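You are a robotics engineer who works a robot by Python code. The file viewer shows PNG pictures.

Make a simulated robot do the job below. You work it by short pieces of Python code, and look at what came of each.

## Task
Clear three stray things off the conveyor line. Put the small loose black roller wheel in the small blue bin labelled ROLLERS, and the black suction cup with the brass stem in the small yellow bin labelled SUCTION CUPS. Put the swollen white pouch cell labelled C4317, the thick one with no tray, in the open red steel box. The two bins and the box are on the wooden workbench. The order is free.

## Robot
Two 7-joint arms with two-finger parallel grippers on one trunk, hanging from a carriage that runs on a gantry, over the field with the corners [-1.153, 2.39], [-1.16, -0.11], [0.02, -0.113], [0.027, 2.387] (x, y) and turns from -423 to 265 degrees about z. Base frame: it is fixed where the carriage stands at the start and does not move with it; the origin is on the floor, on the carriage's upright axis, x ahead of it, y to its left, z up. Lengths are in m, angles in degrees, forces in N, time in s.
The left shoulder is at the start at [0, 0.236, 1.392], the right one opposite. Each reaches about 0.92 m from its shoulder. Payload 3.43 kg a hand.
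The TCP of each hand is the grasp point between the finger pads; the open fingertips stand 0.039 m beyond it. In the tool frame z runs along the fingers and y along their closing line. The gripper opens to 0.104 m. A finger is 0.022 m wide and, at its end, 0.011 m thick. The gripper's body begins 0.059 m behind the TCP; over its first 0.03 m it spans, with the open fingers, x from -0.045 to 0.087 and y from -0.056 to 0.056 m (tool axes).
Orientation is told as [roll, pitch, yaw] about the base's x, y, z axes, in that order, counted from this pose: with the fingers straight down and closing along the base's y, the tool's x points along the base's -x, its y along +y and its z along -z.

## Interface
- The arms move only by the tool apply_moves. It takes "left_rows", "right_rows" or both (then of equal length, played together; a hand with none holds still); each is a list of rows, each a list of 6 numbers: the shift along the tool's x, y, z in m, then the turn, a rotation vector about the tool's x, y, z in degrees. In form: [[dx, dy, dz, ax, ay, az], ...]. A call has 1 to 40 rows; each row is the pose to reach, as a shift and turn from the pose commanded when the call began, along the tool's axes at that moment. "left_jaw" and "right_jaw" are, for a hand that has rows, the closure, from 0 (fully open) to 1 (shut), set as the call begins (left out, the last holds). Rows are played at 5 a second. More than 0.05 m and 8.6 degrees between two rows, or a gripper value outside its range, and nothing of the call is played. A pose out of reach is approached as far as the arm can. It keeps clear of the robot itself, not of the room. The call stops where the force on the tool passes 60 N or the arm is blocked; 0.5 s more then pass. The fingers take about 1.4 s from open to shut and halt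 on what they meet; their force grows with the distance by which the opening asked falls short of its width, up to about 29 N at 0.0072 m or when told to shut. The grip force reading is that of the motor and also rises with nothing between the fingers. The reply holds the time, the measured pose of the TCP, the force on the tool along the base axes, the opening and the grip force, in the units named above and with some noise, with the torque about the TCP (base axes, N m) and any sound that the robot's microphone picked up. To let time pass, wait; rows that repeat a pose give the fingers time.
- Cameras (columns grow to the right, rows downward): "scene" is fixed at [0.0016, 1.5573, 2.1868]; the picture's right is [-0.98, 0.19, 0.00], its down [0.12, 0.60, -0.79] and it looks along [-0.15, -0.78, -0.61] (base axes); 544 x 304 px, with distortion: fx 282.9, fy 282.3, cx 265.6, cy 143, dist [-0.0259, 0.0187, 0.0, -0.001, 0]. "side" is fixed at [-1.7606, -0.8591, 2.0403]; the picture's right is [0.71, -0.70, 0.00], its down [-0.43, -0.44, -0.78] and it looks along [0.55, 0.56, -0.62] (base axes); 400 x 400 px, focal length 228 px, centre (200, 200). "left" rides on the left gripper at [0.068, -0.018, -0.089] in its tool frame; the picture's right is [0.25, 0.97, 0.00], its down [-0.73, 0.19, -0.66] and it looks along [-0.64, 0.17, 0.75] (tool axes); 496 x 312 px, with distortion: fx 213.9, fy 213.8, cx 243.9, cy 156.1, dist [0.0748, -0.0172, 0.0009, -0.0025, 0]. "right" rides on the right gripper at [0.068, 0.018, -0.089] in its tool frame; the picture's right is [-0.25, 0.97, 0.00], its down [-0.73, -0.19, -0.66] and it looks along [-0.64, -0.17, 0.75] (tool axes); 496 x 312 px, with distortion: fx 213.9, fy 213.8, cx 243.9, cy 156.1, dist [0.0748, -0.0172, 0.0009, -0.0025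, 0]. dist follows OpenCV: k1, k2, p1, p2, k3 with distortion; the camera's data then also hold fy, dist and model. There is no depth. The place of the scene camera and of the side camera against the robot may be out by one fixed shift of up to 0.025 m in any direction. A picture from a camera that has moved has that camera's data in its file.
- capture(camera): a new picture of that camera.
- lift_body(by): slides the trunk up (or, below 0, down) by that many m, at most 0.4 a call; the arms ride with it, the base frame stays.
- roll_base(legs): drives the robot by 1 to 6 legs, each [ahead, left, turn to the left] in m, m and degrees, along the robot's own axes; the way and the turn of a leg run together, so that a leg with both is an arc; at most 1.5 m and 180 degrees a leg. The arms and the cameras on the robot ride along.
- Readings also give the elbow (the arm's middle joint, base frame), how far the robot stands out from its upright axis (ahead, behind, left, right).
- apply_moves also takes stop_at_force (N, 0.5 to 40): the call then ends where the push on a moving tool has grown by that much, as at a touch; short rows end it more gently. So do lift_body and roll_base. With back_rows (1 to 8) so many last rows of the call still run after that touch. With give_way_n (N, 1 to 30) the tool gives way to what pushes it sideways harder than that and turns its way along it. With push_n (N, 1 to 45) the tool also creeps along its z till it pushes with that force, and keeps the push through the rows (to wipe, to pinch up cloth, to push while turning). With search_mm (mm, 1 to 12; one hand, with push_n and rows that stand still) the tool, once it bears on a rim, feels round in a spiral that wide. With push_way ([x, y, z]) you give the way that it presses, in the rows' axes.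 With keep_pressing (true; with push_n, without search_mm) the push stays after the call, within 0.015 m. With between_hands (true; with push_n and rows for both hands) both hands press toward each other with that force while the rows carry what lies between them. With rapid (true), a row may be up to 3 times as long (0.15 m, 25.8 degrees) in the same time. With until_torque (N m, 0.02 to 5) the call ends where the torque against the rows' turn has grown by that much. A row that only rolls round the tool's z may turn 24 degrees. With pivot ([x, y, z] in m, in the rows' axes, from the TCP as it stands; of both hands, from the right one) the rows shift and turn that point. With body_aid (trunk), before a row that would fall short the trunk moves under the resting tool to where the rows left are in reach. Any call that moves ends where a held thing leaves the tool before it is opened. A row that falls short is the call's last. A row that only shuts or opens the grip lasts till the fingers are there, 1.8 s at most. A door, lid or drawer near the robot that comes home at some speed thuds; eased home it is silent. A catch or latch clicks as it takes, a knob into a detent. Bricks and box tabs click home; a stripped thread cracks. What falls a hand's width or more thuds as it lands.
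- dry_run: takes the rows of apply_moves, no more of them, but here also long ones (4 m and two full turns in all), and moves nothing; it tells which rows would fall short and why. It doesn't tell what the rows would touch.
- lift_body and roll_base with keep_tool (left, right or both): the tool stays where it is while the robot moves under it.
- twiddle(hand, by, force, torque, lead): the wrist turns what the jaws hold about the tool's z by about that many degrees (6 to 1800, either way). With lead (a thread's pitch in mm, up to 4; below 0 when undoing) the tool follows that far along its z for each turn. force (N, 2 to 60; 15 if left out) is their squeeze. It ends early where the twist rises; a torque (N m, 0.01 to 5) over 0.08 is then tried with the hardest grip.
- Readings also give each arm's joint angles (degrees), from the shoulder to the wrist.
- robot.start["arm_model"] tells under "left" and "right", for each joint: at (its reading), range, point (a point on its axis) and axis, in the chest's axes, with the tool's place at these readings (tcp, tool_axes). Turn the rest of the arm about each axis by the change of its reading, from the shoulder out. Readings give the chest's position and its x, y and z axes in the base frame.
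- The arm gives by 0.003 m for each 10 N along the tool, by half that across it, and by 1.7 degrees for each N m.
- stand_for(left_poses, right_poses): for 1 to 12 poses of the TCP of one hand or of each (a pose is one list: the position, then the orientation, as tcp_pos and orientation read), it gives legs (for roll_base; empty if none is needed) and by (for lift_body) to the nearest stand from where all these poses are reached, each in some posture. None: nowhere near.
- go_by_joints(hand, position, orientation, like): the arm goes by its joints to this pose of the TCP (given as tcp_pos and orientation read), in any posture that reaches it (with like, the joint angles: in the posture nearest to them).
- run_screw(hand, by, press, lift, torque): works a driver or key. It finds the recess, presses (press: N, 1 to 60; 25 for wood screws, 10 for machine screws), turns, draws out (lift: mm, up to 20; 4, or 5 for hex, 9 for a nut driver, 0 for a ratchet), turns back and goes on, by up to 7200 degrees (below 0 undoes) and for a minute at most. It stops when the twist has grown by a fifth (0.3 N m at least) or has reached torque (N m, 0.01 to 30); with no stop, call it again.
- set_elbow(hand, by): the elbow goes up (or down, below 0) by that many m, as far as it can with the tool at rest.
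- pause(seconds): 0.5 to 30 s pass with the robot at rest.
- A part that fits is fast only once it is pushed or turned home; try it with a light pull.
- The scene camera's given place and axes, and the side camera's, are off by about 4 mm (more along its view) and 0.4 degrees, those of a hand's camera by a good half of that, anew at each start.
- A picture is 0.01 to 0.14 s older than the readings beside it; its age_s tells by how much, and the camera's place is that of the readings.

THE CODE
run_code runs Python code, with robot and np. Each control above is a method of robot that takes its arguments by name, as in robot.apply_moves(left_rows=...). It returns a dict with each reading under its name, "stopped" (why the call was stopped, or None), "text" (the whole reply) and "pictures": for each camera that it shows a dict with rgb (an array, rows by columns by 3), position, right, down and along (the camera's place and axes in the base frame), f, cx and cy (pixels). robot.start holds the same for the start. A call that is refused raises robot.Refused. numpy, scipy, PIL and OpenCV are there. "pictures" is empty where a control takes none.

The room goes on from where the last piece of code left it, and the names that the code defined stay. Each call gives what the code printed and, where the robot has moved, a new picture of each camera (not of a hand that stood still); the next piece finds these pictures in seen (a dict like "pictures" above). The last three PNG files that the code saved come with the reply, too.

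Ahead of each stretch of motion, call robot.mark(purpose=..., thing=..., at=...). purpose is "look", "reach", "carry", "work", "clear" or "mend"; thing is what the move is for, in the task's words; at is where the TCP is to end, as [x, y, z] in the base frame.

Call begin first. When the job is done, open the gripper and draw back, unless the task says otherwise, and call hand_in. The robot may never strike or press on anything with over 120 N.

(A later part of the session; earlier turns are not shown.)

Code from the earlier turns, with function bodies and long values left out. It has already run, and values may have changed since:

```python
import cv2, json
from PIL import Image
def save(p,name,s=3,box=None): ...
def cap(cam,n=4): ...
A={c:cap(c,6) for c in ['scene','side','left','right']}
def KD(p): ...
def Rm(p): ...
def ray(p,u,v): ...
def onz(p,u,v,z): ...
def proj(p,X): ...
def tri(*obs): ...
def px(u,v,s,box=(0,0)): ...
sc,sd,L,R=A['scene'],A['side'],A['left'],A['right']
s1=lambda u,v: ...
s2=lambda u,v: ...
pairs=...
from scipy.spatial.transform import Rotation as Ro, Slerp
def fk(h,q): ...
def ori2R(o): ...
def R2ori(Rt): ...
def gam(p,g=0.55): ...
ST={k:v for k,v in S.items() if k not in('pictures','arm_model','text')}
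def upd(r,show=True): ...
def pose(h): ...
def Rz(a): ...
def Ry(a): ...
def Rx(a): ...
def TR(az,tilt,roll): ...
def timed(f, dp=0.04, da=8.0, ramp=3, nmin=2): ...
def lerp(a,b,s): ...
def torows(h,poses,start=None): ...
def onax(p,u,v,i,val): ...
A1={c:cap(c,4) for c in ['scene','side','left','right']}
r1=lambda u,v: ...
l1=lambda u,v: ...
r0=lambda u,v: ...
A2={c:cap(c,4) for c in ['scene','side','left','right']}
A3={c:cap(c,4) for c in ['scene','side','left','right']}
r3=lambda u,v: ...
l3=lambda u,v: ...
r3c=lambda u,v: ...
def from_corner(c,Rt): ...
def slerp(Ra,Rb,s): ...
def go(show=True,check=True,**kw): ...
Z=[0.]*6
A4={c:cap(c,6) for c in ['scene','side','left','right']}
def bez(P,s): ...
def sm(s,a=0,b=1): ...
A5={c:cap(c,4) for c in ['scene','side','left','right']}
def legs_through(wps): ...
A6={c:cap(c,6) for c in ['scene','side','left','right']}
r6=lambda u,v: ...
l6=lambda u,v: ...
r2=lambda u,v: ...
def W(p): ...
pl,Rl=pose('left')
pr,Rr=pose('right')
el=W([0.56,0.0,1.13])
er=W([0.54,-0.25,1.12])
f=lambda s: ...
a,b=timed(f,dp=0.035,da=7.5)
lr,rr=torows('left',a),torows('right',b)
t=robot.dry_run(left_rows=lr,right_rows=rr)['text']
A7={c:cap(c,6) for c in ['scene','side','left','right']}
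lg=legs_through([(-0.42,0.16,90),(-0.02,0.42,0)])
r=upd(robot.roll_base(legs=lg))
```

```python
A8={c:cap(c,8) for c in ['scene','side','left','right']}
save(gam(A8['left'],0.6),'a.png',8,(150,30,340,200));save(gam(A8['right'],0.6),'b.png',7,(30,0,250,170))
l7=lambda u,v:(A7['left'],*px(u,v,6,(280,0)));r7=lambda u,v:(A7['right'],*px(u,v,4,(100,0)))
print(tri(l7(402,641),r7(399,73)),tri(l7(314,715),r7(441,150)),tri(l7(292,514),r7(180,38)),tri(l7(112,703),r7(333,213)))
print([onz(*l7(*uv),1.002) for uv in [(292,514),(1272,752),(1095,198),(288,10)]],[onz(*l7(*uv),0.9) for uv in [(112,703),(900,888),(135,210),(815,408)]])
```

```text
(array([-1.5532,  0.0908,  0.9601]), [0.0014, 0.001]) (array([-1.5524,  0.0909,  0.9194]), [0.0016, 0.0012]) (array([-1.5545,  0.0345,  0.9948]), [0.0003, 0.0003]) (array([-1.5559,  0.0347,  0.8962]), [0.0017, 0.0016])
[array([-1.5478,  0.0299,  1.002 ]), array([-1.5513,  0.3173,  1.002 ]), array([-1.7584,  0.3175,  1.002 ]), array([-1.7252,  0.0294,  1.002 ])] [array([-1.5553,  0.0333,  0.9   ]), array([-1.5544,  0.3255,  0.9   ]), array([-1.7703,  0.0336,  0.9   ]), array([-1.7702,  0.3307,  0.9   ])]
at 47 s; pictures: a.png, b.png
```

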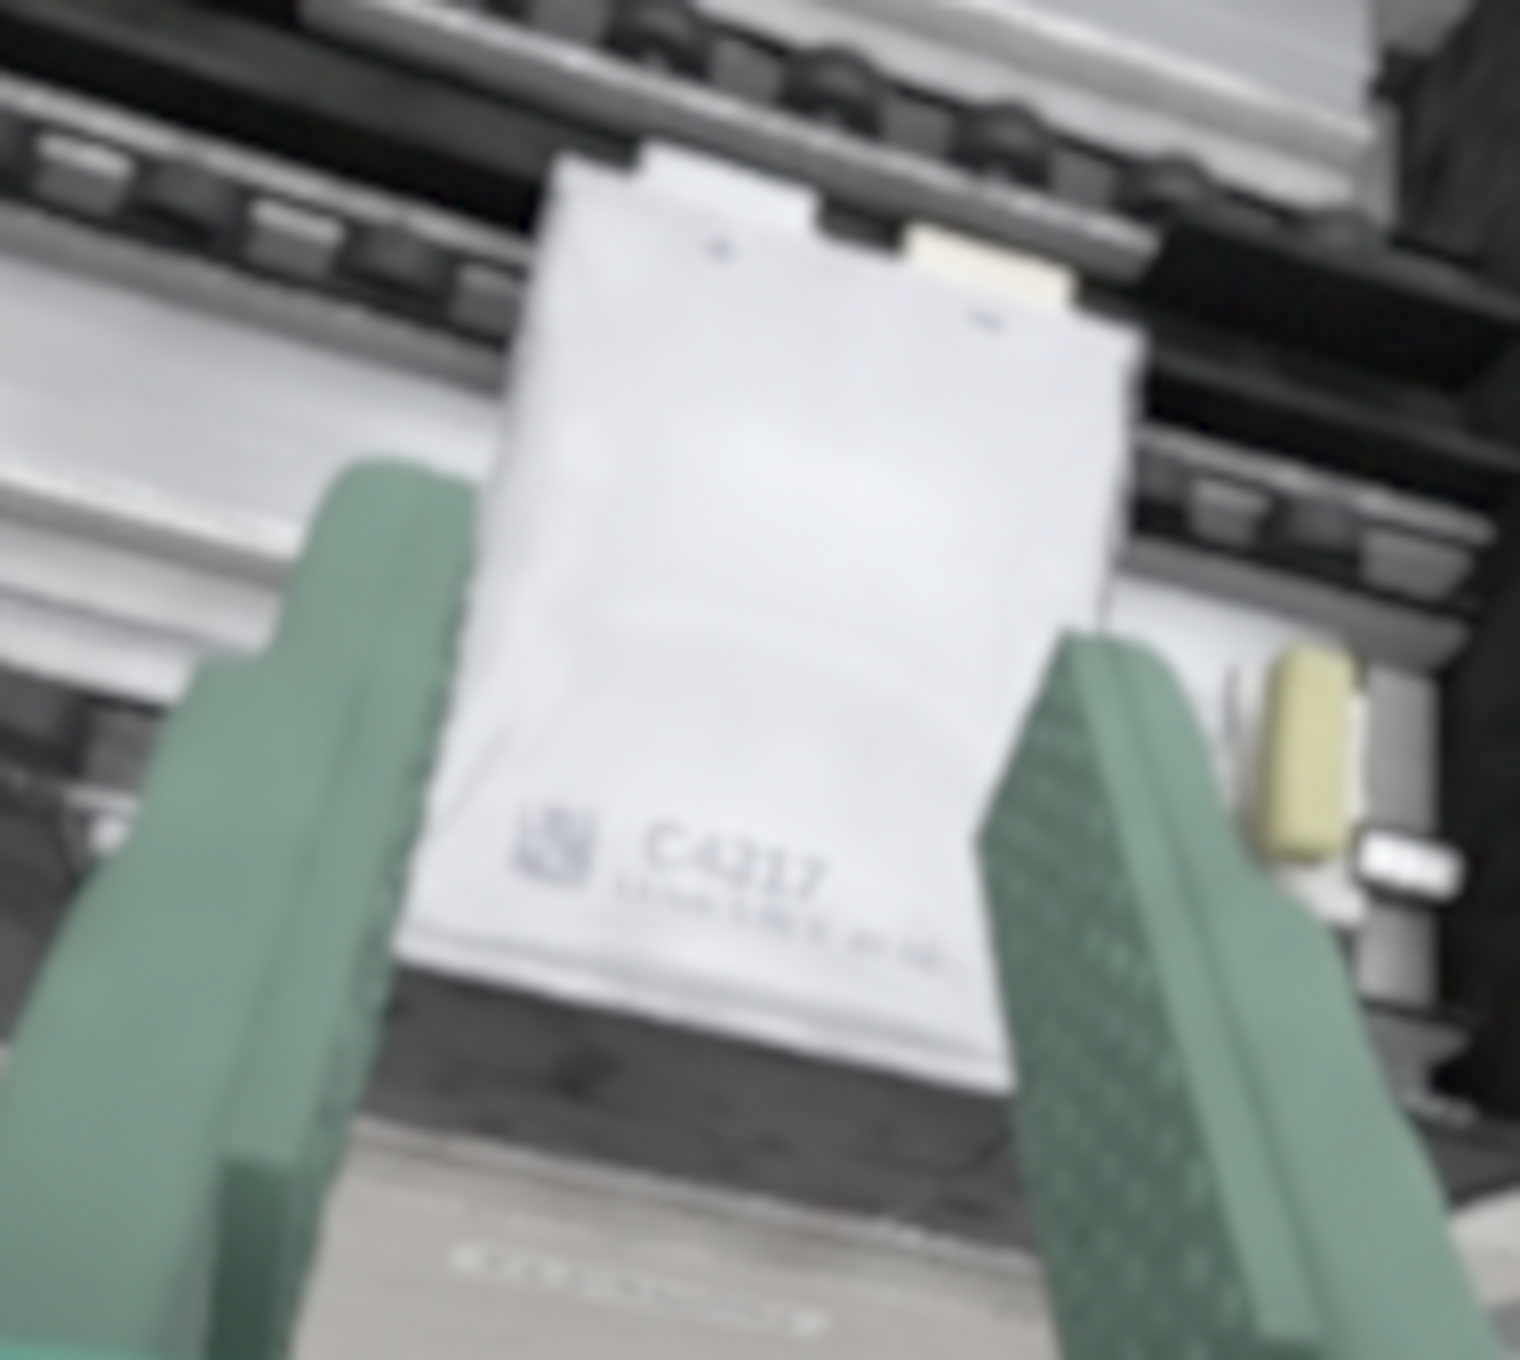

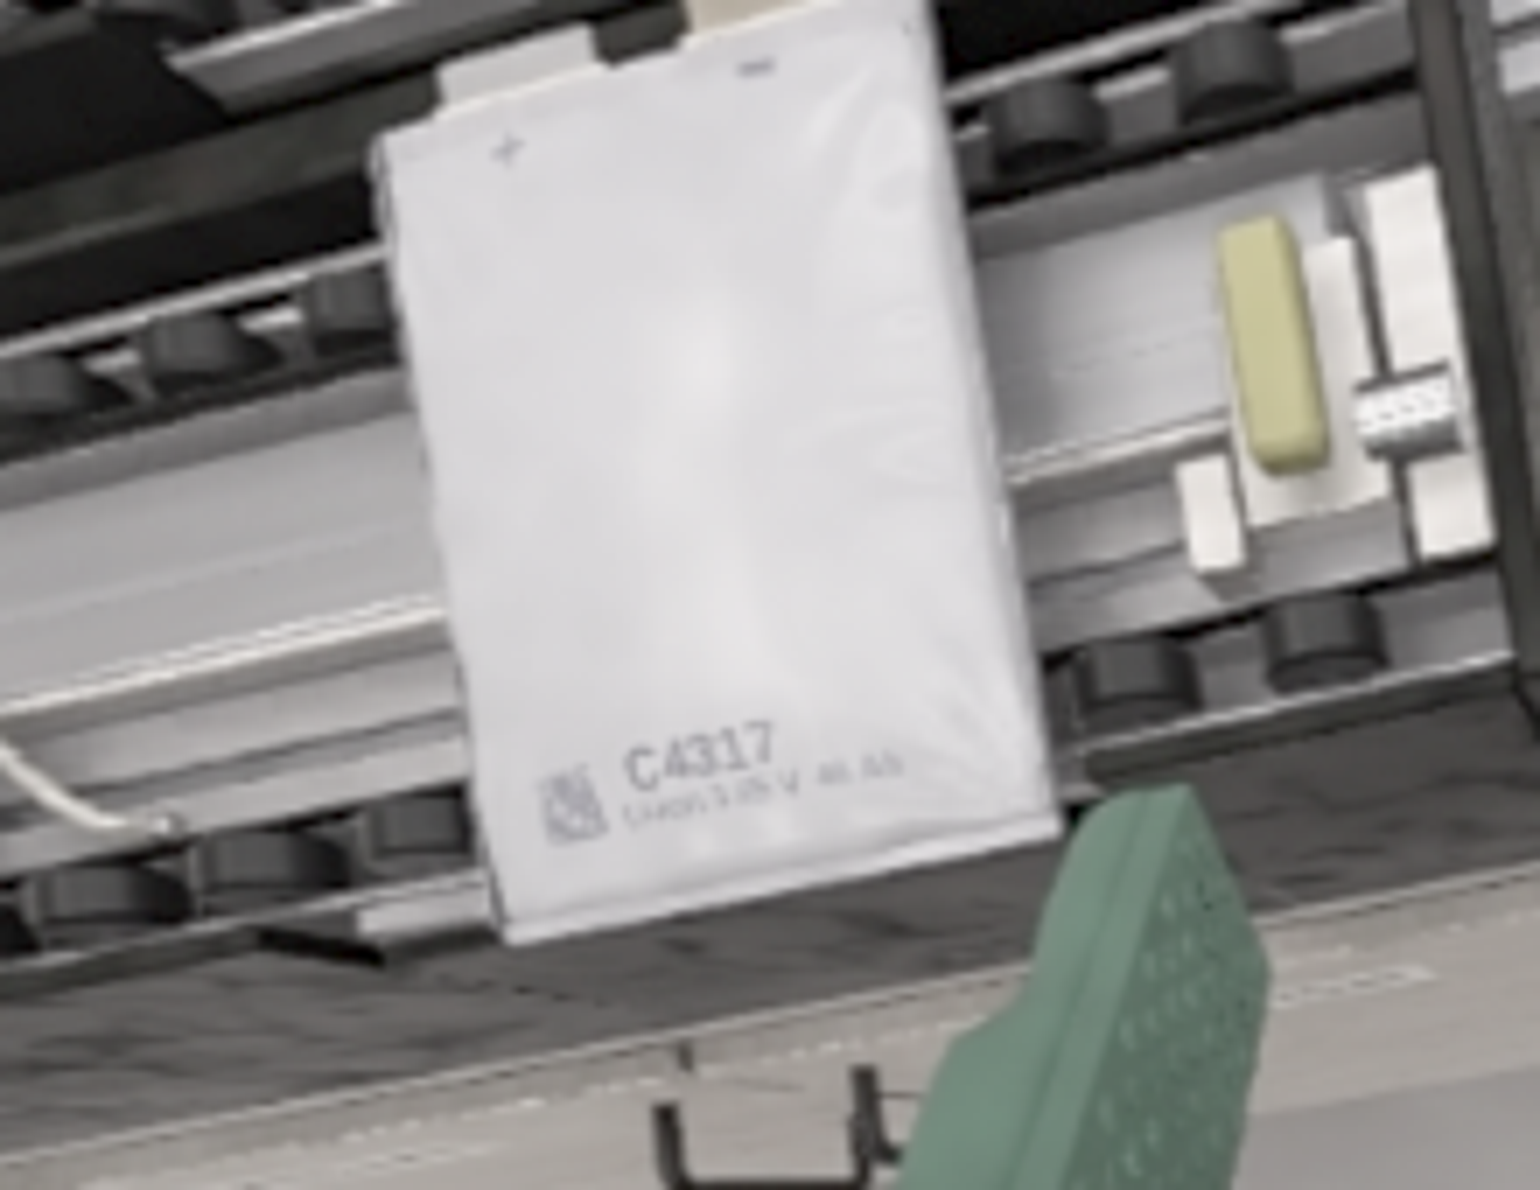

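```python
l8=lambda u,v:(A8['left'],*px(u,v,8,(150,30)));r8=lambda u,v:(A8['right'],*px(u,v,7,(30,0)))
def l0(u,v):
    x,y=px(u,v,6,(0,60));return (L,495-x,311-y)
for n,o in {'near +y':[l8(392,958),r8(508,947),l0(563,632)],'far +y':[l8(558,153),r8(385,135)],'far -y':[l8(1143,333),l0(1288,285)],'qr':[l8(554,845),r8(573,803),l0(698,560)],'plus':[l8(720,248),r8(507,149),l0(1000,255)],'minus':[l8(986,320),r8(756,68),l0(1168,280)],
 'tab':[l8(648,143),r8(437,68)],'3':[l8(745,865),r8(707,752)],'notch top +y':[l8(55,803),r8(255,945),l0(400,552)],'notch bot +y':[r8(382,965),l0(465,618)],'yellow':[l8(1310,750),r8(1270,335),l0(1372,525)],'C':[l8(657,845),r8(640,768)]}.items(): print(n,tri(*o))
print(onz(*r8(1062,830),0.882),onz(*r8(508,947),0.882))
```

```text
near +y (array([0.6132, 0.4706, 0.8887]), [0.0023, 0.002, 0.0029])
far +y (array([0.8338, 0.4762, 0.8909]), [0.0025, 0.0033])
far -y (array([0.8307, 0.3192, 0.8931]), [0.0026, 0.003])
qr (array([0.6437, 0.443 , 0.8959]), [0.0023, 0.0014, 0.0026])
plus (array([0.8111, 0.433 , 0.899 ]), [0.003, 0.0018, 0.0029])
minus (array([0.8141, 0.3635, 0.8983]), [0.003, 0.0017, 0.0026])
tab (array([0.8429, 0.4551, 0.8943]), [0.002, 0.0025])
3 (array([0.6475, 0.402 , 0.902 ]), [0.0015, 0.002])
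notch top +y (array([0.6292, 0.5423, 0.8888]), [0.0035, 0.0039, 0.0038])
notch bot +y (array([0.6254, 0.5411, 0.8543]), [0.001, 0.0011])
yellow (array([0.7341, 0.2537, 0.8694]), [0.0025, 0.0004, 0.0018])
C (array([0.6479, 0.4214, 0.9005]), [0.0016, 0.0023])
[0.6151 0.3234 0.882 ] [0.6139 0.4781 0.882 ]
at 47 s; pictures: none, as the robot has not moved
```

```python
from scipy.optimize import least_squares
for D_ in [A,A1,A2,A3,A4,A5,A6,A7,A8]:
    for k,p in D_.items(): p['name']=k
s7=lambda u,v:(sc,*px(u,v,12,(40,175)))
tracks=[[l8(392,958),r8(508,947),l0(563,632),s7(910,624)],[l8(558,153),r8(385,135),s7(408,680)],[l8(1143,333),l0(1288,285),s7(518,415)],[l8(554,845),r8(573,803),l0(698,560),s7(858,555)],[l8(720,248),r8(507,149),l0(1000,255),s7(474,593)],[l8(986,320),r8(756,68),l0(1168,280)],
[l8(648,143),r8(437,68)],[l8(745,865),r8(707,752)],[r8(382,965),l0(465,618)],[l8(1310,750),r8(1270,335),l0(1372,525),s7(772,315)],[l8(657,845),r8(640,768)],[r8(1062,830),s7(980,366)],
[r3(581,252),r0(434,490),r1(1130,246),l1(1392,243)],[r3(422,616),r0(508,383),r1(1015,480),l1(1162,456)],[l3(842,280),r3c(130,550),r0(1169,311),r1(108,738),l1(177,495)],[l3(831,293),r3c(260,520)],[r1(870,516),l1(1005,457),r0(603,362)],[r1(932,618),l1(1030,580),r0(570,318),r3(318,810)],
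[r6(178,287),l6(843,128),s1(436,216),s2(889,447)],[r6(448,203),l6(1128,212),s1(479,249),s2(848,402)],[r6(369,588),l6(391,402)],[l7(402,641),r7(399,73),s1(716,435)],[l7(314,715),r7(441,150),s1(699,468)],[l7(292,514),r7(180,38),s1(699,371),s2(617,345)],[l7(112,703),r7(333,213),s1(663,456),s2(637,407)],
[l7(1272,752),s1(908,560),s2(484,183)],[l7(1095,198),s1(1127,530),s2(262,293)],[l7(900,888),s1(870,647)],[l7(958,778),s1(850,550)],[l7(822,840),s1(830,586)],[r0(435,480),r1(1132,247),(sc,*px(778,305,7,(0,90))),(sd,*px(1022,680,7,(200,60)))]]
tracks+=[[s1(*a),s2(*b)] for k,(a,b) in pairs.items() if k in('bench corner','blue top front +y','yel top front -y','lid top +y','red top back -y')]
names=['left','right','scene','side']
def corr(p,x=None):
    x=XC if x is None else x;i=names.index(p['name'])*6;Rr=Rm(p);q=dict(p)
    q['position']=p['position']+Rr.T@x[i:i+3];Rn=Ro.from_rotvec(x[i+3:i+6]).as_matrix()@Rr
    q['right'],q['down'],q['along']=Rn;return q
sig=np.r_[[.003]*3,[.005]*3,[.003]*3,[.005]*3,[.02]*3,[.008]*3,[.02]*3,[.008]*3]
def res(x):
    out=[x/sig]
    for t in tracks:
        o=[(corr(p,x),u,v) for p,u,v in t];X,_=tri(*o)
        for p,u,v in o: out.append((proj(p,X)[0]-[u,v])/0.5)
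    return np.concatenate(out)
sol=least_squares(res,np.zeros(24),x_scale=sig,loss='soft_l1');XC=sol.x
print(XC.reshape(4,6),np.std(res(np.zeros(24))[24:])*.5,np.std(sol.fun[24:])*.5)
C=lambda o:(corr(o[0]),o[1],o[2])
tc=lambda *o:tri(*[C(x) for x in o])
for t in tracks: print(tc(*t))
for n,uv,z in [('far roller',(1040,83),.876),('far roller',(1050,145),.876),('near roller',(1125,638),.876),('near roller',(1135,690),.876),('near rail',(1300,697),.872),('near rail',(200,935),.872),('far rail',(1050,55),.872),('wall top',(1300,745),.885)]: print(n,onz(*C(r8(*uv)),z))
```

```text
[[ 0.0013  0.0001  0.0005  0.008  -0.0023  0.    ]
 [ 0.0005  0.0007  0.002  -0.0023  0.0049 -0.0014]
 [ 0.0075 -0.0058  0.0072 -0.004  -0.0018  0.0039]
 [ 0.0063  0.0146 -0.0109 -0.0001 -0.0044  0.0012]] 1.278926182446599 0.28919089325048264
(array([0.6109, 0.4678, 0.8937]), [0.0005, 0.0006, 0.0005, 0.0065])
(array([0.8268, 0.472 , 0.8954]), [0.0008, 0.0009, 0.0049])
(array([0.8221, 0.3186, 0.9006]), [0.0001, 0.0003, 0.0021])
(array([0.6405, 0.44  , 0.9017]), [0.0003, 0.0006, 0.0006, 0.0019])
(array([0.8047, 0.4299, 0.905 ]), [0.0, 0.0003, 0.0004, 0.001])
(array([0.8077, 0.3615, 0.9045]), [0.0001, 0.0005, 0.0006])
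(array([0.8373, 0.4518, 0.8974]), [0.0, 0.0])
(array([0.6446, 0.3998, 0.9052]), [0.0002, 0.0002])
(array([0.6214, 0.5293, 0.8683]), [0.0003, 0.0003])
(array([0.729 , 0.2537, 0.8766]), [0.0006, 0.001, 0.001, 0.0008])
(array([0.6451, 0.419 , 0.9037]), [0.0003, 0.0004])
(array([0.6125, 0.3203, 0.8908]), [0.0, 0.0008])
(array([ 0.8248, -0.4135,  0.9268]), [0.0001, 0.0011, 0.0003, 0.0009])
(array([ 0.7809, -0.3684,  0.9127]), [0.0002, 0.0006, 0.0005, 0.0007])
(array([ 0.7855, -0.1202,  0.9274]), [0.0001, 0.0003, 0.0005, 0.0011, 0.0003])
(array([ 0.7856, -0.1205,  0.9203]), [0.0002, 0.0006])
(array([ 0.7838, -0.3296,  0.9081]), [0.0004, 0.0005, 0.0004])
(array([ 0.7534, -0.3369,  0.9081]), [0.0002, 0.0004, 0.0012, 0.0004])
(array([-1.4447, -0.2468,  1.0213]), [0.0, 0.0, 0.0054, 0.001])
(array([-1.4455, -0.1813,  1.0207]), [0.0009, 0.0009, 0.0049, 0.004])
(array([-1.3431, -0.3368,  0.933 ]), [0.0011, 0.0006])
(array([-1.5493,  0.0911,  0.9627]), [0.0002, 0.0001, 0.0017])
(array([-1.5482,  0.0912,  0.923 ]), [0.0001, 0.0001, 0.0026])
(array([-1.5512,  0.0356,  0.9965]), [0.0008, 0.0007, 0.0034, 0.0009])
(array([-1.552 ,  0.0358,  0.8996]), [0.0, 0.0002, 0.0022, 0.002])
(array([-1.5509,  0.3244,  0.9989]), [0.0004, 0.0036, 0.0026])
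(array([-1.7646,  0.3293,  0.9959]), [0.0004, 0.0033, 0.0012])
(array([-1.5518,  0.3297,  0.8988]), [0.0001, 0.0022])
(array([-1.5491,  0.2713,  0.9626]), [0.0001, 0.0019])
(array([-1.5468,  0.2714,  0.9221]), [0.0001, 0.0018])
(array([ 0.8251, -0.4137,  0.9208]), [0.0006, 0.0003, 0.0035, 0.0004])
(array([-1.1454,  0.3949,  0.8915]), [0.0019, 0.0015])
(array([-1.2147, -0.0376,  1.0199]), [0.0007, 0.0003])
(array([-1.2163, -0.3926,  1.0213]), [0.0032, 0.0008])
(array([-1.7678,  0.0395,  1.0009]), [0.0006, 0.0002])
(array([-1.8115,  0.333 ,  1.2201]), [0.0003, 0.0001])
far roller [0.8085 0.3019 0.876 ]
far roller [0.7921 0.3019 0.876 ]
near roller [0.6626 0.3028 0.876 ]
near roller [0.6489 0.3023 0.876 ]
near rail [0.6394 0.2612 0.872 ]
near rail [0.6386 0.5796 0.872 ]
far rail [0.8184 0.2996 0.872 ]
wall top [0.6227 0.2595 0.885 ]
at 47 s; pictures: none, as the robot has not moved
```

```python
pl,Rl=pose('left');TG=TR(0,90,270);print(TG.round(2))
el=np.array([0.55,0.394,0.892])
a,=timed(lambda s:[(bez([pl,[0.50,0.40,0.90],el],s),slerp(Rl,TG,min(1,s/0.9)))],dp=0.035,da=8,ramp=2)
robot.mark(purpose='reach',thing='swollen white pouch cell C4317',at=el.tolist())
r=go(left_rows=torows('left',a),left_jaw=0.64)
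if r:
    A9={c:cap(c,8) for c in ['scene','side','left','right']}
    for k,p in A9.items(): p['name']=k
    save(np.rot90(gam(A9['left'],0.6),-1).copy(),'a.png',3);save(gam(A9['right'],0.6),'b.png',5,(0,0,270,250))
```

```text
[[ 0. -0.  1.]
 [-1. -0.  0.]
 [ 0. -1. -0.]]
clock: 50.7
left_tcp_pos: [0.5503, 0.3935, 0.8931]
left_orientation: [-90.2, -0.2, 90.2]
left_contact_force: [0.9, 0.5, 0.2]
left_moment: [0.01, 0.03, 0.02]
left_gripper_width: 0.0373
left_grasp_force: 0.1
left_joint angles: [-36.6, -14.1, 44.8, 62.0, 82.9, 41.3, -15.3]
left_elbow: [0.0287, 0.6108, 0.9084]
right_tcp_pos: [0.515, 0.1822, 1.1208]
right_orientation: [-0.1, 45.2, -178.8]
right_contact_force: [-0.5, 0.0, -0.2]
right_moment: [-0.02, -0.01, -0.03]
right_gripper_width: 0.0519
right_grasp_force: 0.1
right_joint angles: [1.9, -17.8, 85.6, 72.0, 142.5, 116.2, -40.0]
right_elbow: [0.0922, 0.1799, 1.0068]
left joints allow a turn about the tool's z of: [180.0, -190.0]
trunk travel left (down, up): [-0.203, 0.437]
robot x, y, heading: [-0.0281, 0.4203, 1.1]
stands out: [0.606, 0.12, 0.344, 0.312]
chest position: [-0.0293, 0.4192, 1.1896]
chest axes: [[0.9998, 0.0217, -0.0001], [-0.0217, 0.9998, 0.0001], [0.0001, -0.0001, 1.0]]
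at 51 s; pictures: scene, left, side, a.png, b.png
```

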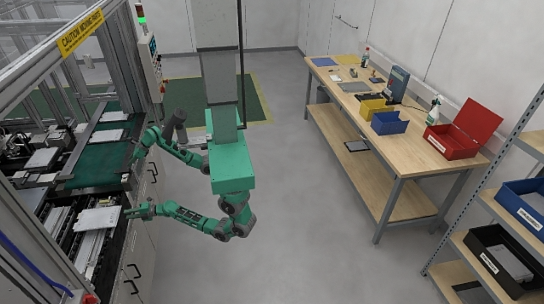

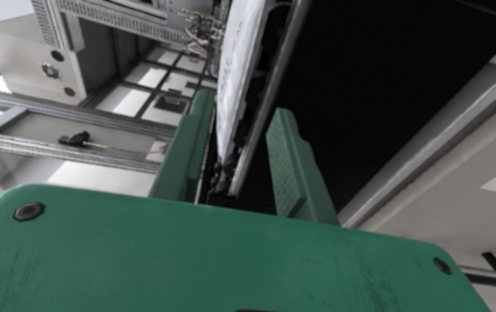

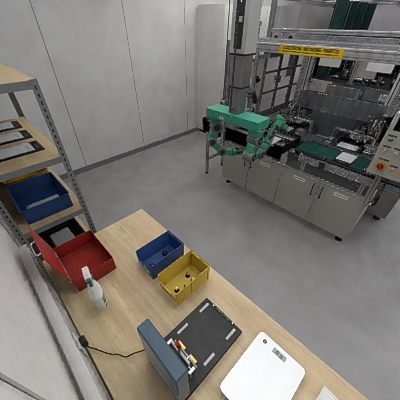

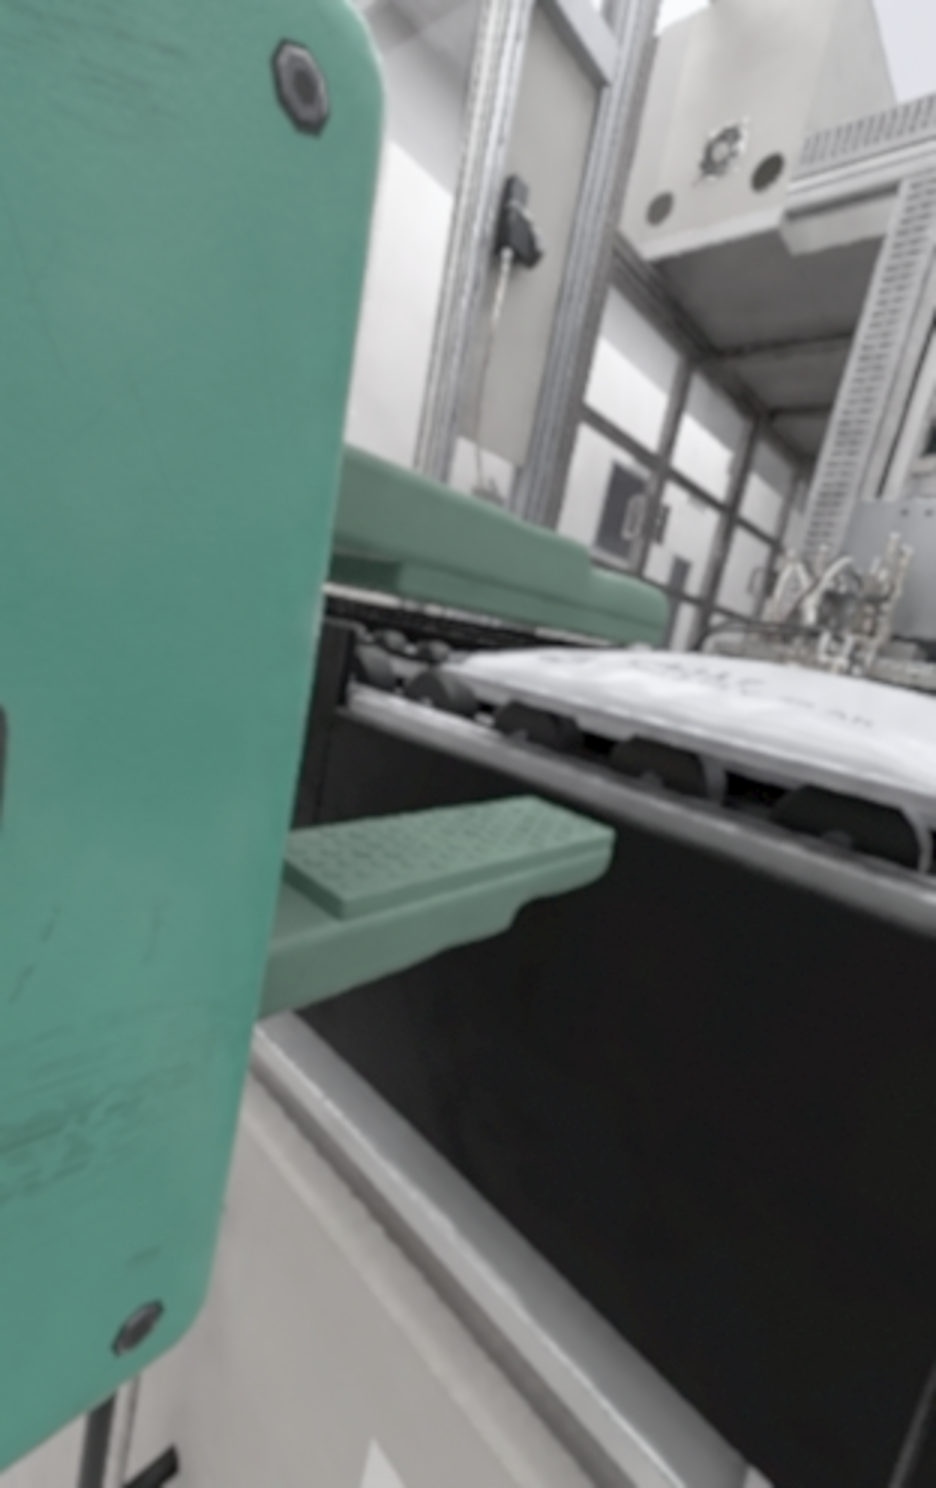

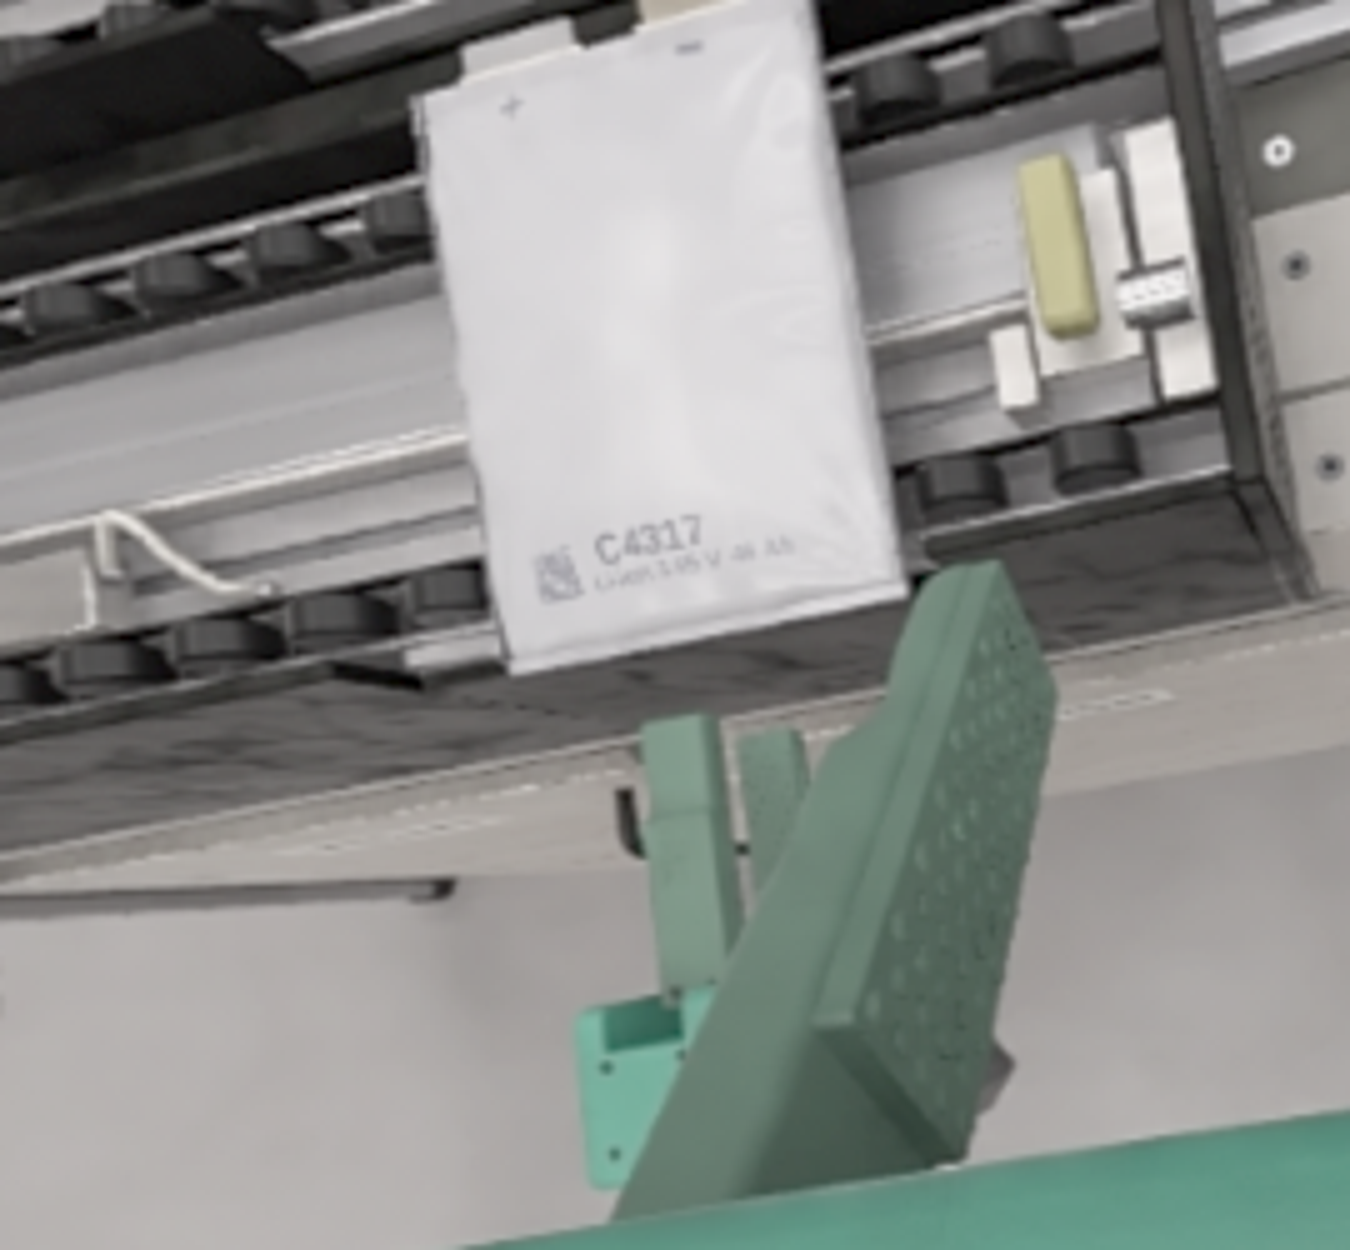

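```python
def rect(p,org,eu,ev,nu,nv,step,g=0.5):
    U,V=np.meshgrid(np.arange(nu),np.arange(nv));X=np.array(org)+U.reshape(-1,1)*step*np.array(eu)+V.reshape(-1,1)*step*np.array(ev)
    uv=proj(p,X).reshape(nv,nu,2).astype(np.float32);return cv2.remap(gam(p,g),uv[...,0],uv[...,1],cv2.INTER_CUBIC)
pc=corr(A9['left']);print(pc['position'])
ims=[]
for x in [0.589,0.622,0.648]:
    im=rect(pc,[x,0.56,0.93],[0,-1,0],[0,0,-1],1440,480,1/6000,0.45)
    for z in np.arange(0.86,0.925,0.01):
        v=int(round((0.93-z)*6000))
        for u in range(0,1440,120): cv2.line(im,(u,v),(u+20,v),(255,0,0),1)
        cv2.putText(im,'%.2f'%z,(25,v+4),0,0.5,(255,255,0),1)
    for y in np.arange(0.34,0.55,0.02): cv2.putText(im,'|%.2f'%y,(int((0.56-y)*6000),14),0,0.5,(255,0,0),1)
    ims.append(im)
Image.fromarray(np.vstack(ims)).save('a.png')
```

```text
[0.4616 0.3255 0.9082]
at 51 s; pictures: a.png
```

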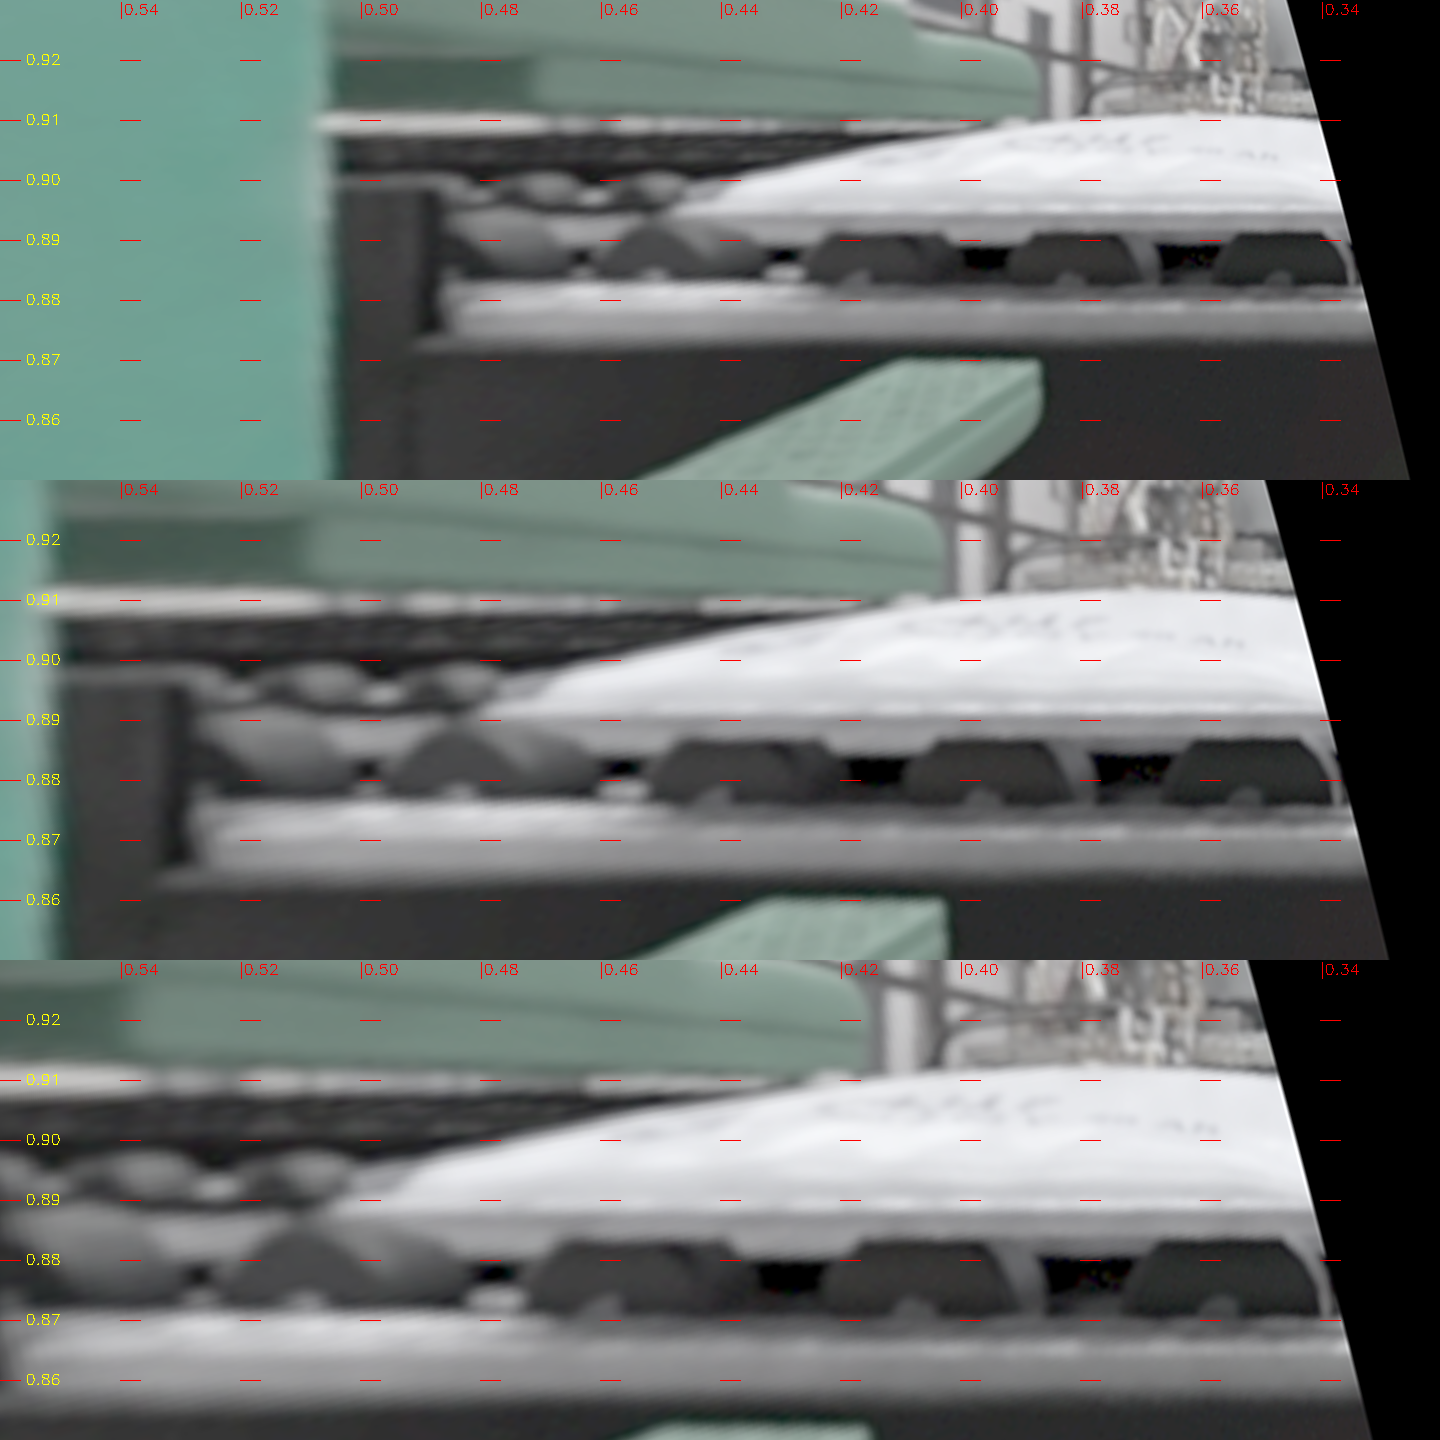

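```python
r9=lambda u,v:C((A9['right'],*px(u,v,5)))
print('upper tip',onz(*r9(643,722),0.918),onz(*r9(719,713),0.911),'lower tip',onz(*r9(741,733),0.873),onz(*r9(795,726),0.873))
print('edge',onz(*r9(510,675),0.893),onz(*r9(908,593),0.893),'body edge',onz(*r9(700,620),0.898),'rail',onz(*r9(1100,502),0.874),onz(*r9(450,650),0.874),onz(*r9(450,665),0.864),'wall',onz(*r9(1100,530),0.897),'roller',onz(*r9(965,503),0.888),onz(*r9(958,456),0.888),'far',onz(*r9(900,103),0.888),onz(*r9(893,58),0.888))
print('far edge',onz(*r9(610,45),0.895),onz(*r9(612,62),0.90))
```

```text
upper tip [0.5794 0.4024 0.918 ] [0.5792 0.3808 0.911 ] lower tip [0.5799 0.3991 0.873 ] [0.5786 0.378  0.873 ]
edge [0.6116 0.4696 0.893 ] [0.6116 0.319  0.893 ] body edge [0.6155 0.3921 0.898 ] rail [0.6352 0.2528 0.874 ] [0.632  0.5102 0.874 ] [0.6299 0.5206 0.864 ] wall [0.6174 0.2486 0.897 ] roller [0.6398 0.2962 0.888 ] [0.6564 0.2961 0.888 ] far [0.7821 0.2967 0.888 ] [0.7981 0.2966 0.888 ]
far edge [0.8251 0.3961 0.895 ] [0.8142 0.3929 0.9   ]
at 51 s; pictures: none, as the robot has not moved
```

```python
pl,Rl=pose('left');el=np.array([0.6005,0.395,0.902])
a,=timed(lambda s:[(bez([pl,[pl[0]+0.008,0.395,0.902],[pl[0]+0.02,0.395,0.902],el],s),slerp(Rl,TG,s))],dp=0.005,ramp=1)
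robot.mark(purpose='reach',thing='swollen white pouch cell C4317',at=el.tolist())
r=go(left_rows=torows('left',a),stop_at_force=3)
p=cap('right',4);save(gam(p,0.6),'b.png',5,(0,0,270,250))
```

```text
clock: 53.9
left_tcp_pos: [0.6007, 0.3951, 0.902]
left_orientation: [-89.9, 0.4, 89.6]
left_contact_force: [-0.1, -0.3, -0.2]
left_moment: [0.06, 0.04, -0.03]
left_gripper_width: 0.0373
left_grasp_force: 0.0
left_joint angles: [-33.0, -4.8, 42.4, 54.8, 84.6, 36.4, -13.6]
left_elbow: [0.0637, 0.5932, 0.9219]
right_tcp_pos: [0.5152, 0.1821, 1.1209]
right_orientation: [0.0, 45.2, -178.7]
right_contact_force: [0.3, -0.4, 0.1]
right_moment: [0.0, 0.02, 0.0]
right_gripper_width: 0.0519
right_grasp_force: 0.1
right_joint angles: [1.9, -17.8, 85.6, 72.0, 142.5, 116.2, -40.0]
right_elbow: [0.0922, 0.1799, 1.0068]
left joints allow a turn about the tool's z of: [180.0, -190.0]
trunk travel left (down, up): [-0.203, 0.437]
robot x, y, heading: [-0.0281, 0.4203, 1.1]
stands out: [0.655, 0.119, 0.334, 0.312]
chest position: [-0.0291, 0.4191, 1.1897]
chest axes: [[0.9998, 0.0217, 0.0], [-0.0217, 0.9998, 0.0], [0.0, 0.0, 1.0]]
stopped in row 12 (left hand): the force on the tool changed by as much as was asked; the commanded pose now lies on the row's line, as far along as the tool got
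at 54 s; pictures: scene, left, side, b.png
```

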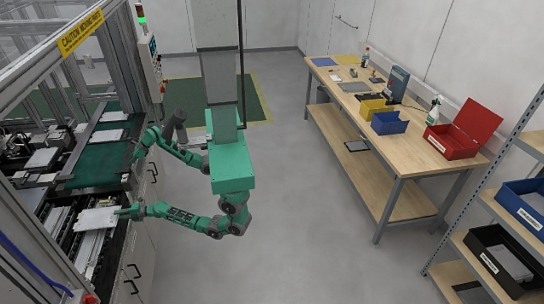

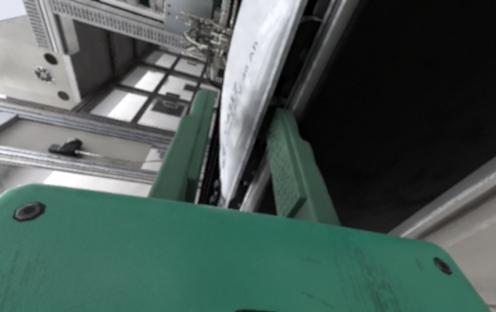

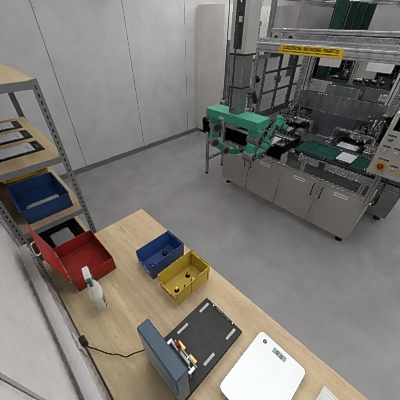

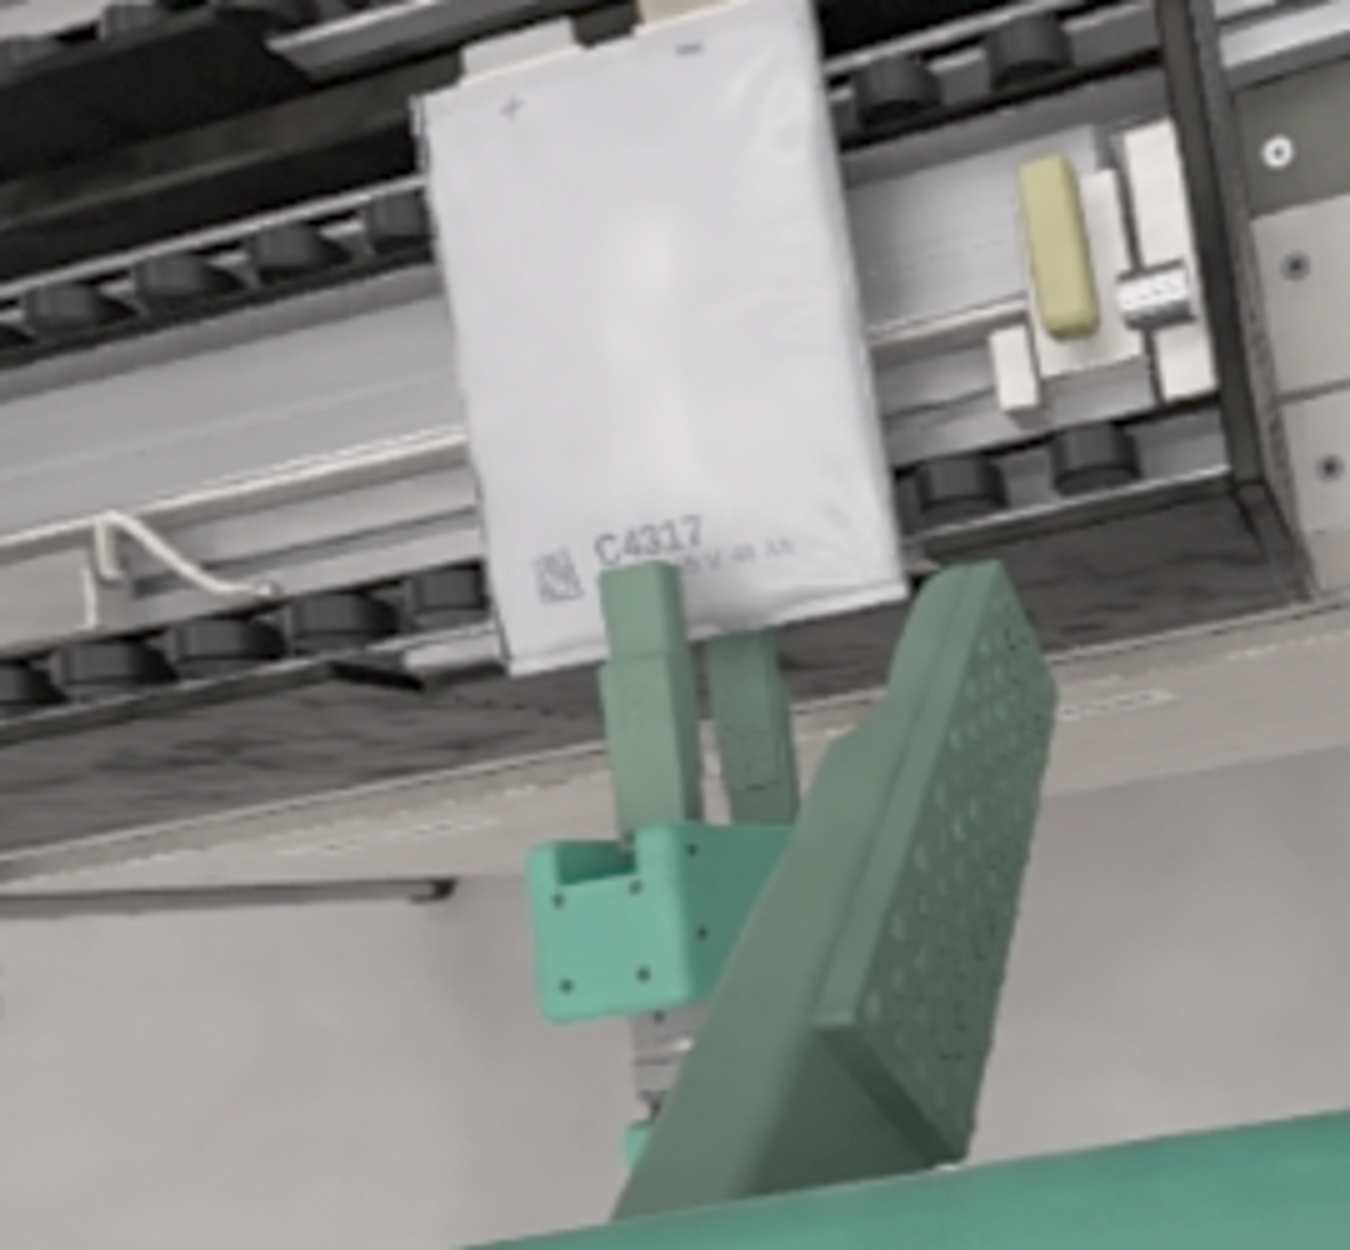

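```python
r=upd(robot.apply_moves(left_rows=[Z],left_jaw=1.0))
p=cap('left',4);save(np.rot90(gam(p,0.6),-1).copy(),'a.png',5,(80,140,312,350))
```

```text
clock: 55.1
left_tcp_pos: [0.5997, 0.3952, 0.8997]
left_orientation: [-90.0, 0.1, 89.5]
left_contact_force: [0.3, 0.6, -3.4]
left_mean force: [0.11, 0.09, -0.97]
left_moment: [0.11, -0.02, -0.01]
left_gripper_width: 0.0154
left_grasp_force: 29.1
left_joint angles: [-32.9, -4.8, 42.3, 54.8, 84.4, 36.4, -13.6]
left_elbow: [0.0637, 0.5932, 0.9219]
right_tcp_pos: [0.515, 0.1822, 1.1209]
right_orientation: [0.0, 45.2, -178.7]
right_contact_force: [0.1, -1.1, -0.6]
right_mean force: [-0.11, -0.12, 0.07]
right_moment: [0.01, -0.04, 0.01]
right_gripper_width: 0.0519
right_grasp_force: 0.0
right_joint angles: [1.9, -17.8, 85.7, 72.0, 142.5, 116.2, -40.1]
right_elbow: [0.0928, 0.1827, 1.0108]
left joints allow a turn about the tool's z of: [180.0, -190.0]
trunk travel left (down, up): [-0.203, 0.437]
robot x, y, heading: [-0.0281, 0.4203, 1.1]
stands out: [0.651, 0.119, 0.334, 0.312]
chest position: [-0.0293, 0.4191, 1.1896]
chest axes: [[0.9998, 0.0217, -0.0002], [-0.0217, 0.9998, 0.0001], [0.0002, -0.0001, 1.0]]
at 55 s; pictures: scene, left, side, a.png
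```

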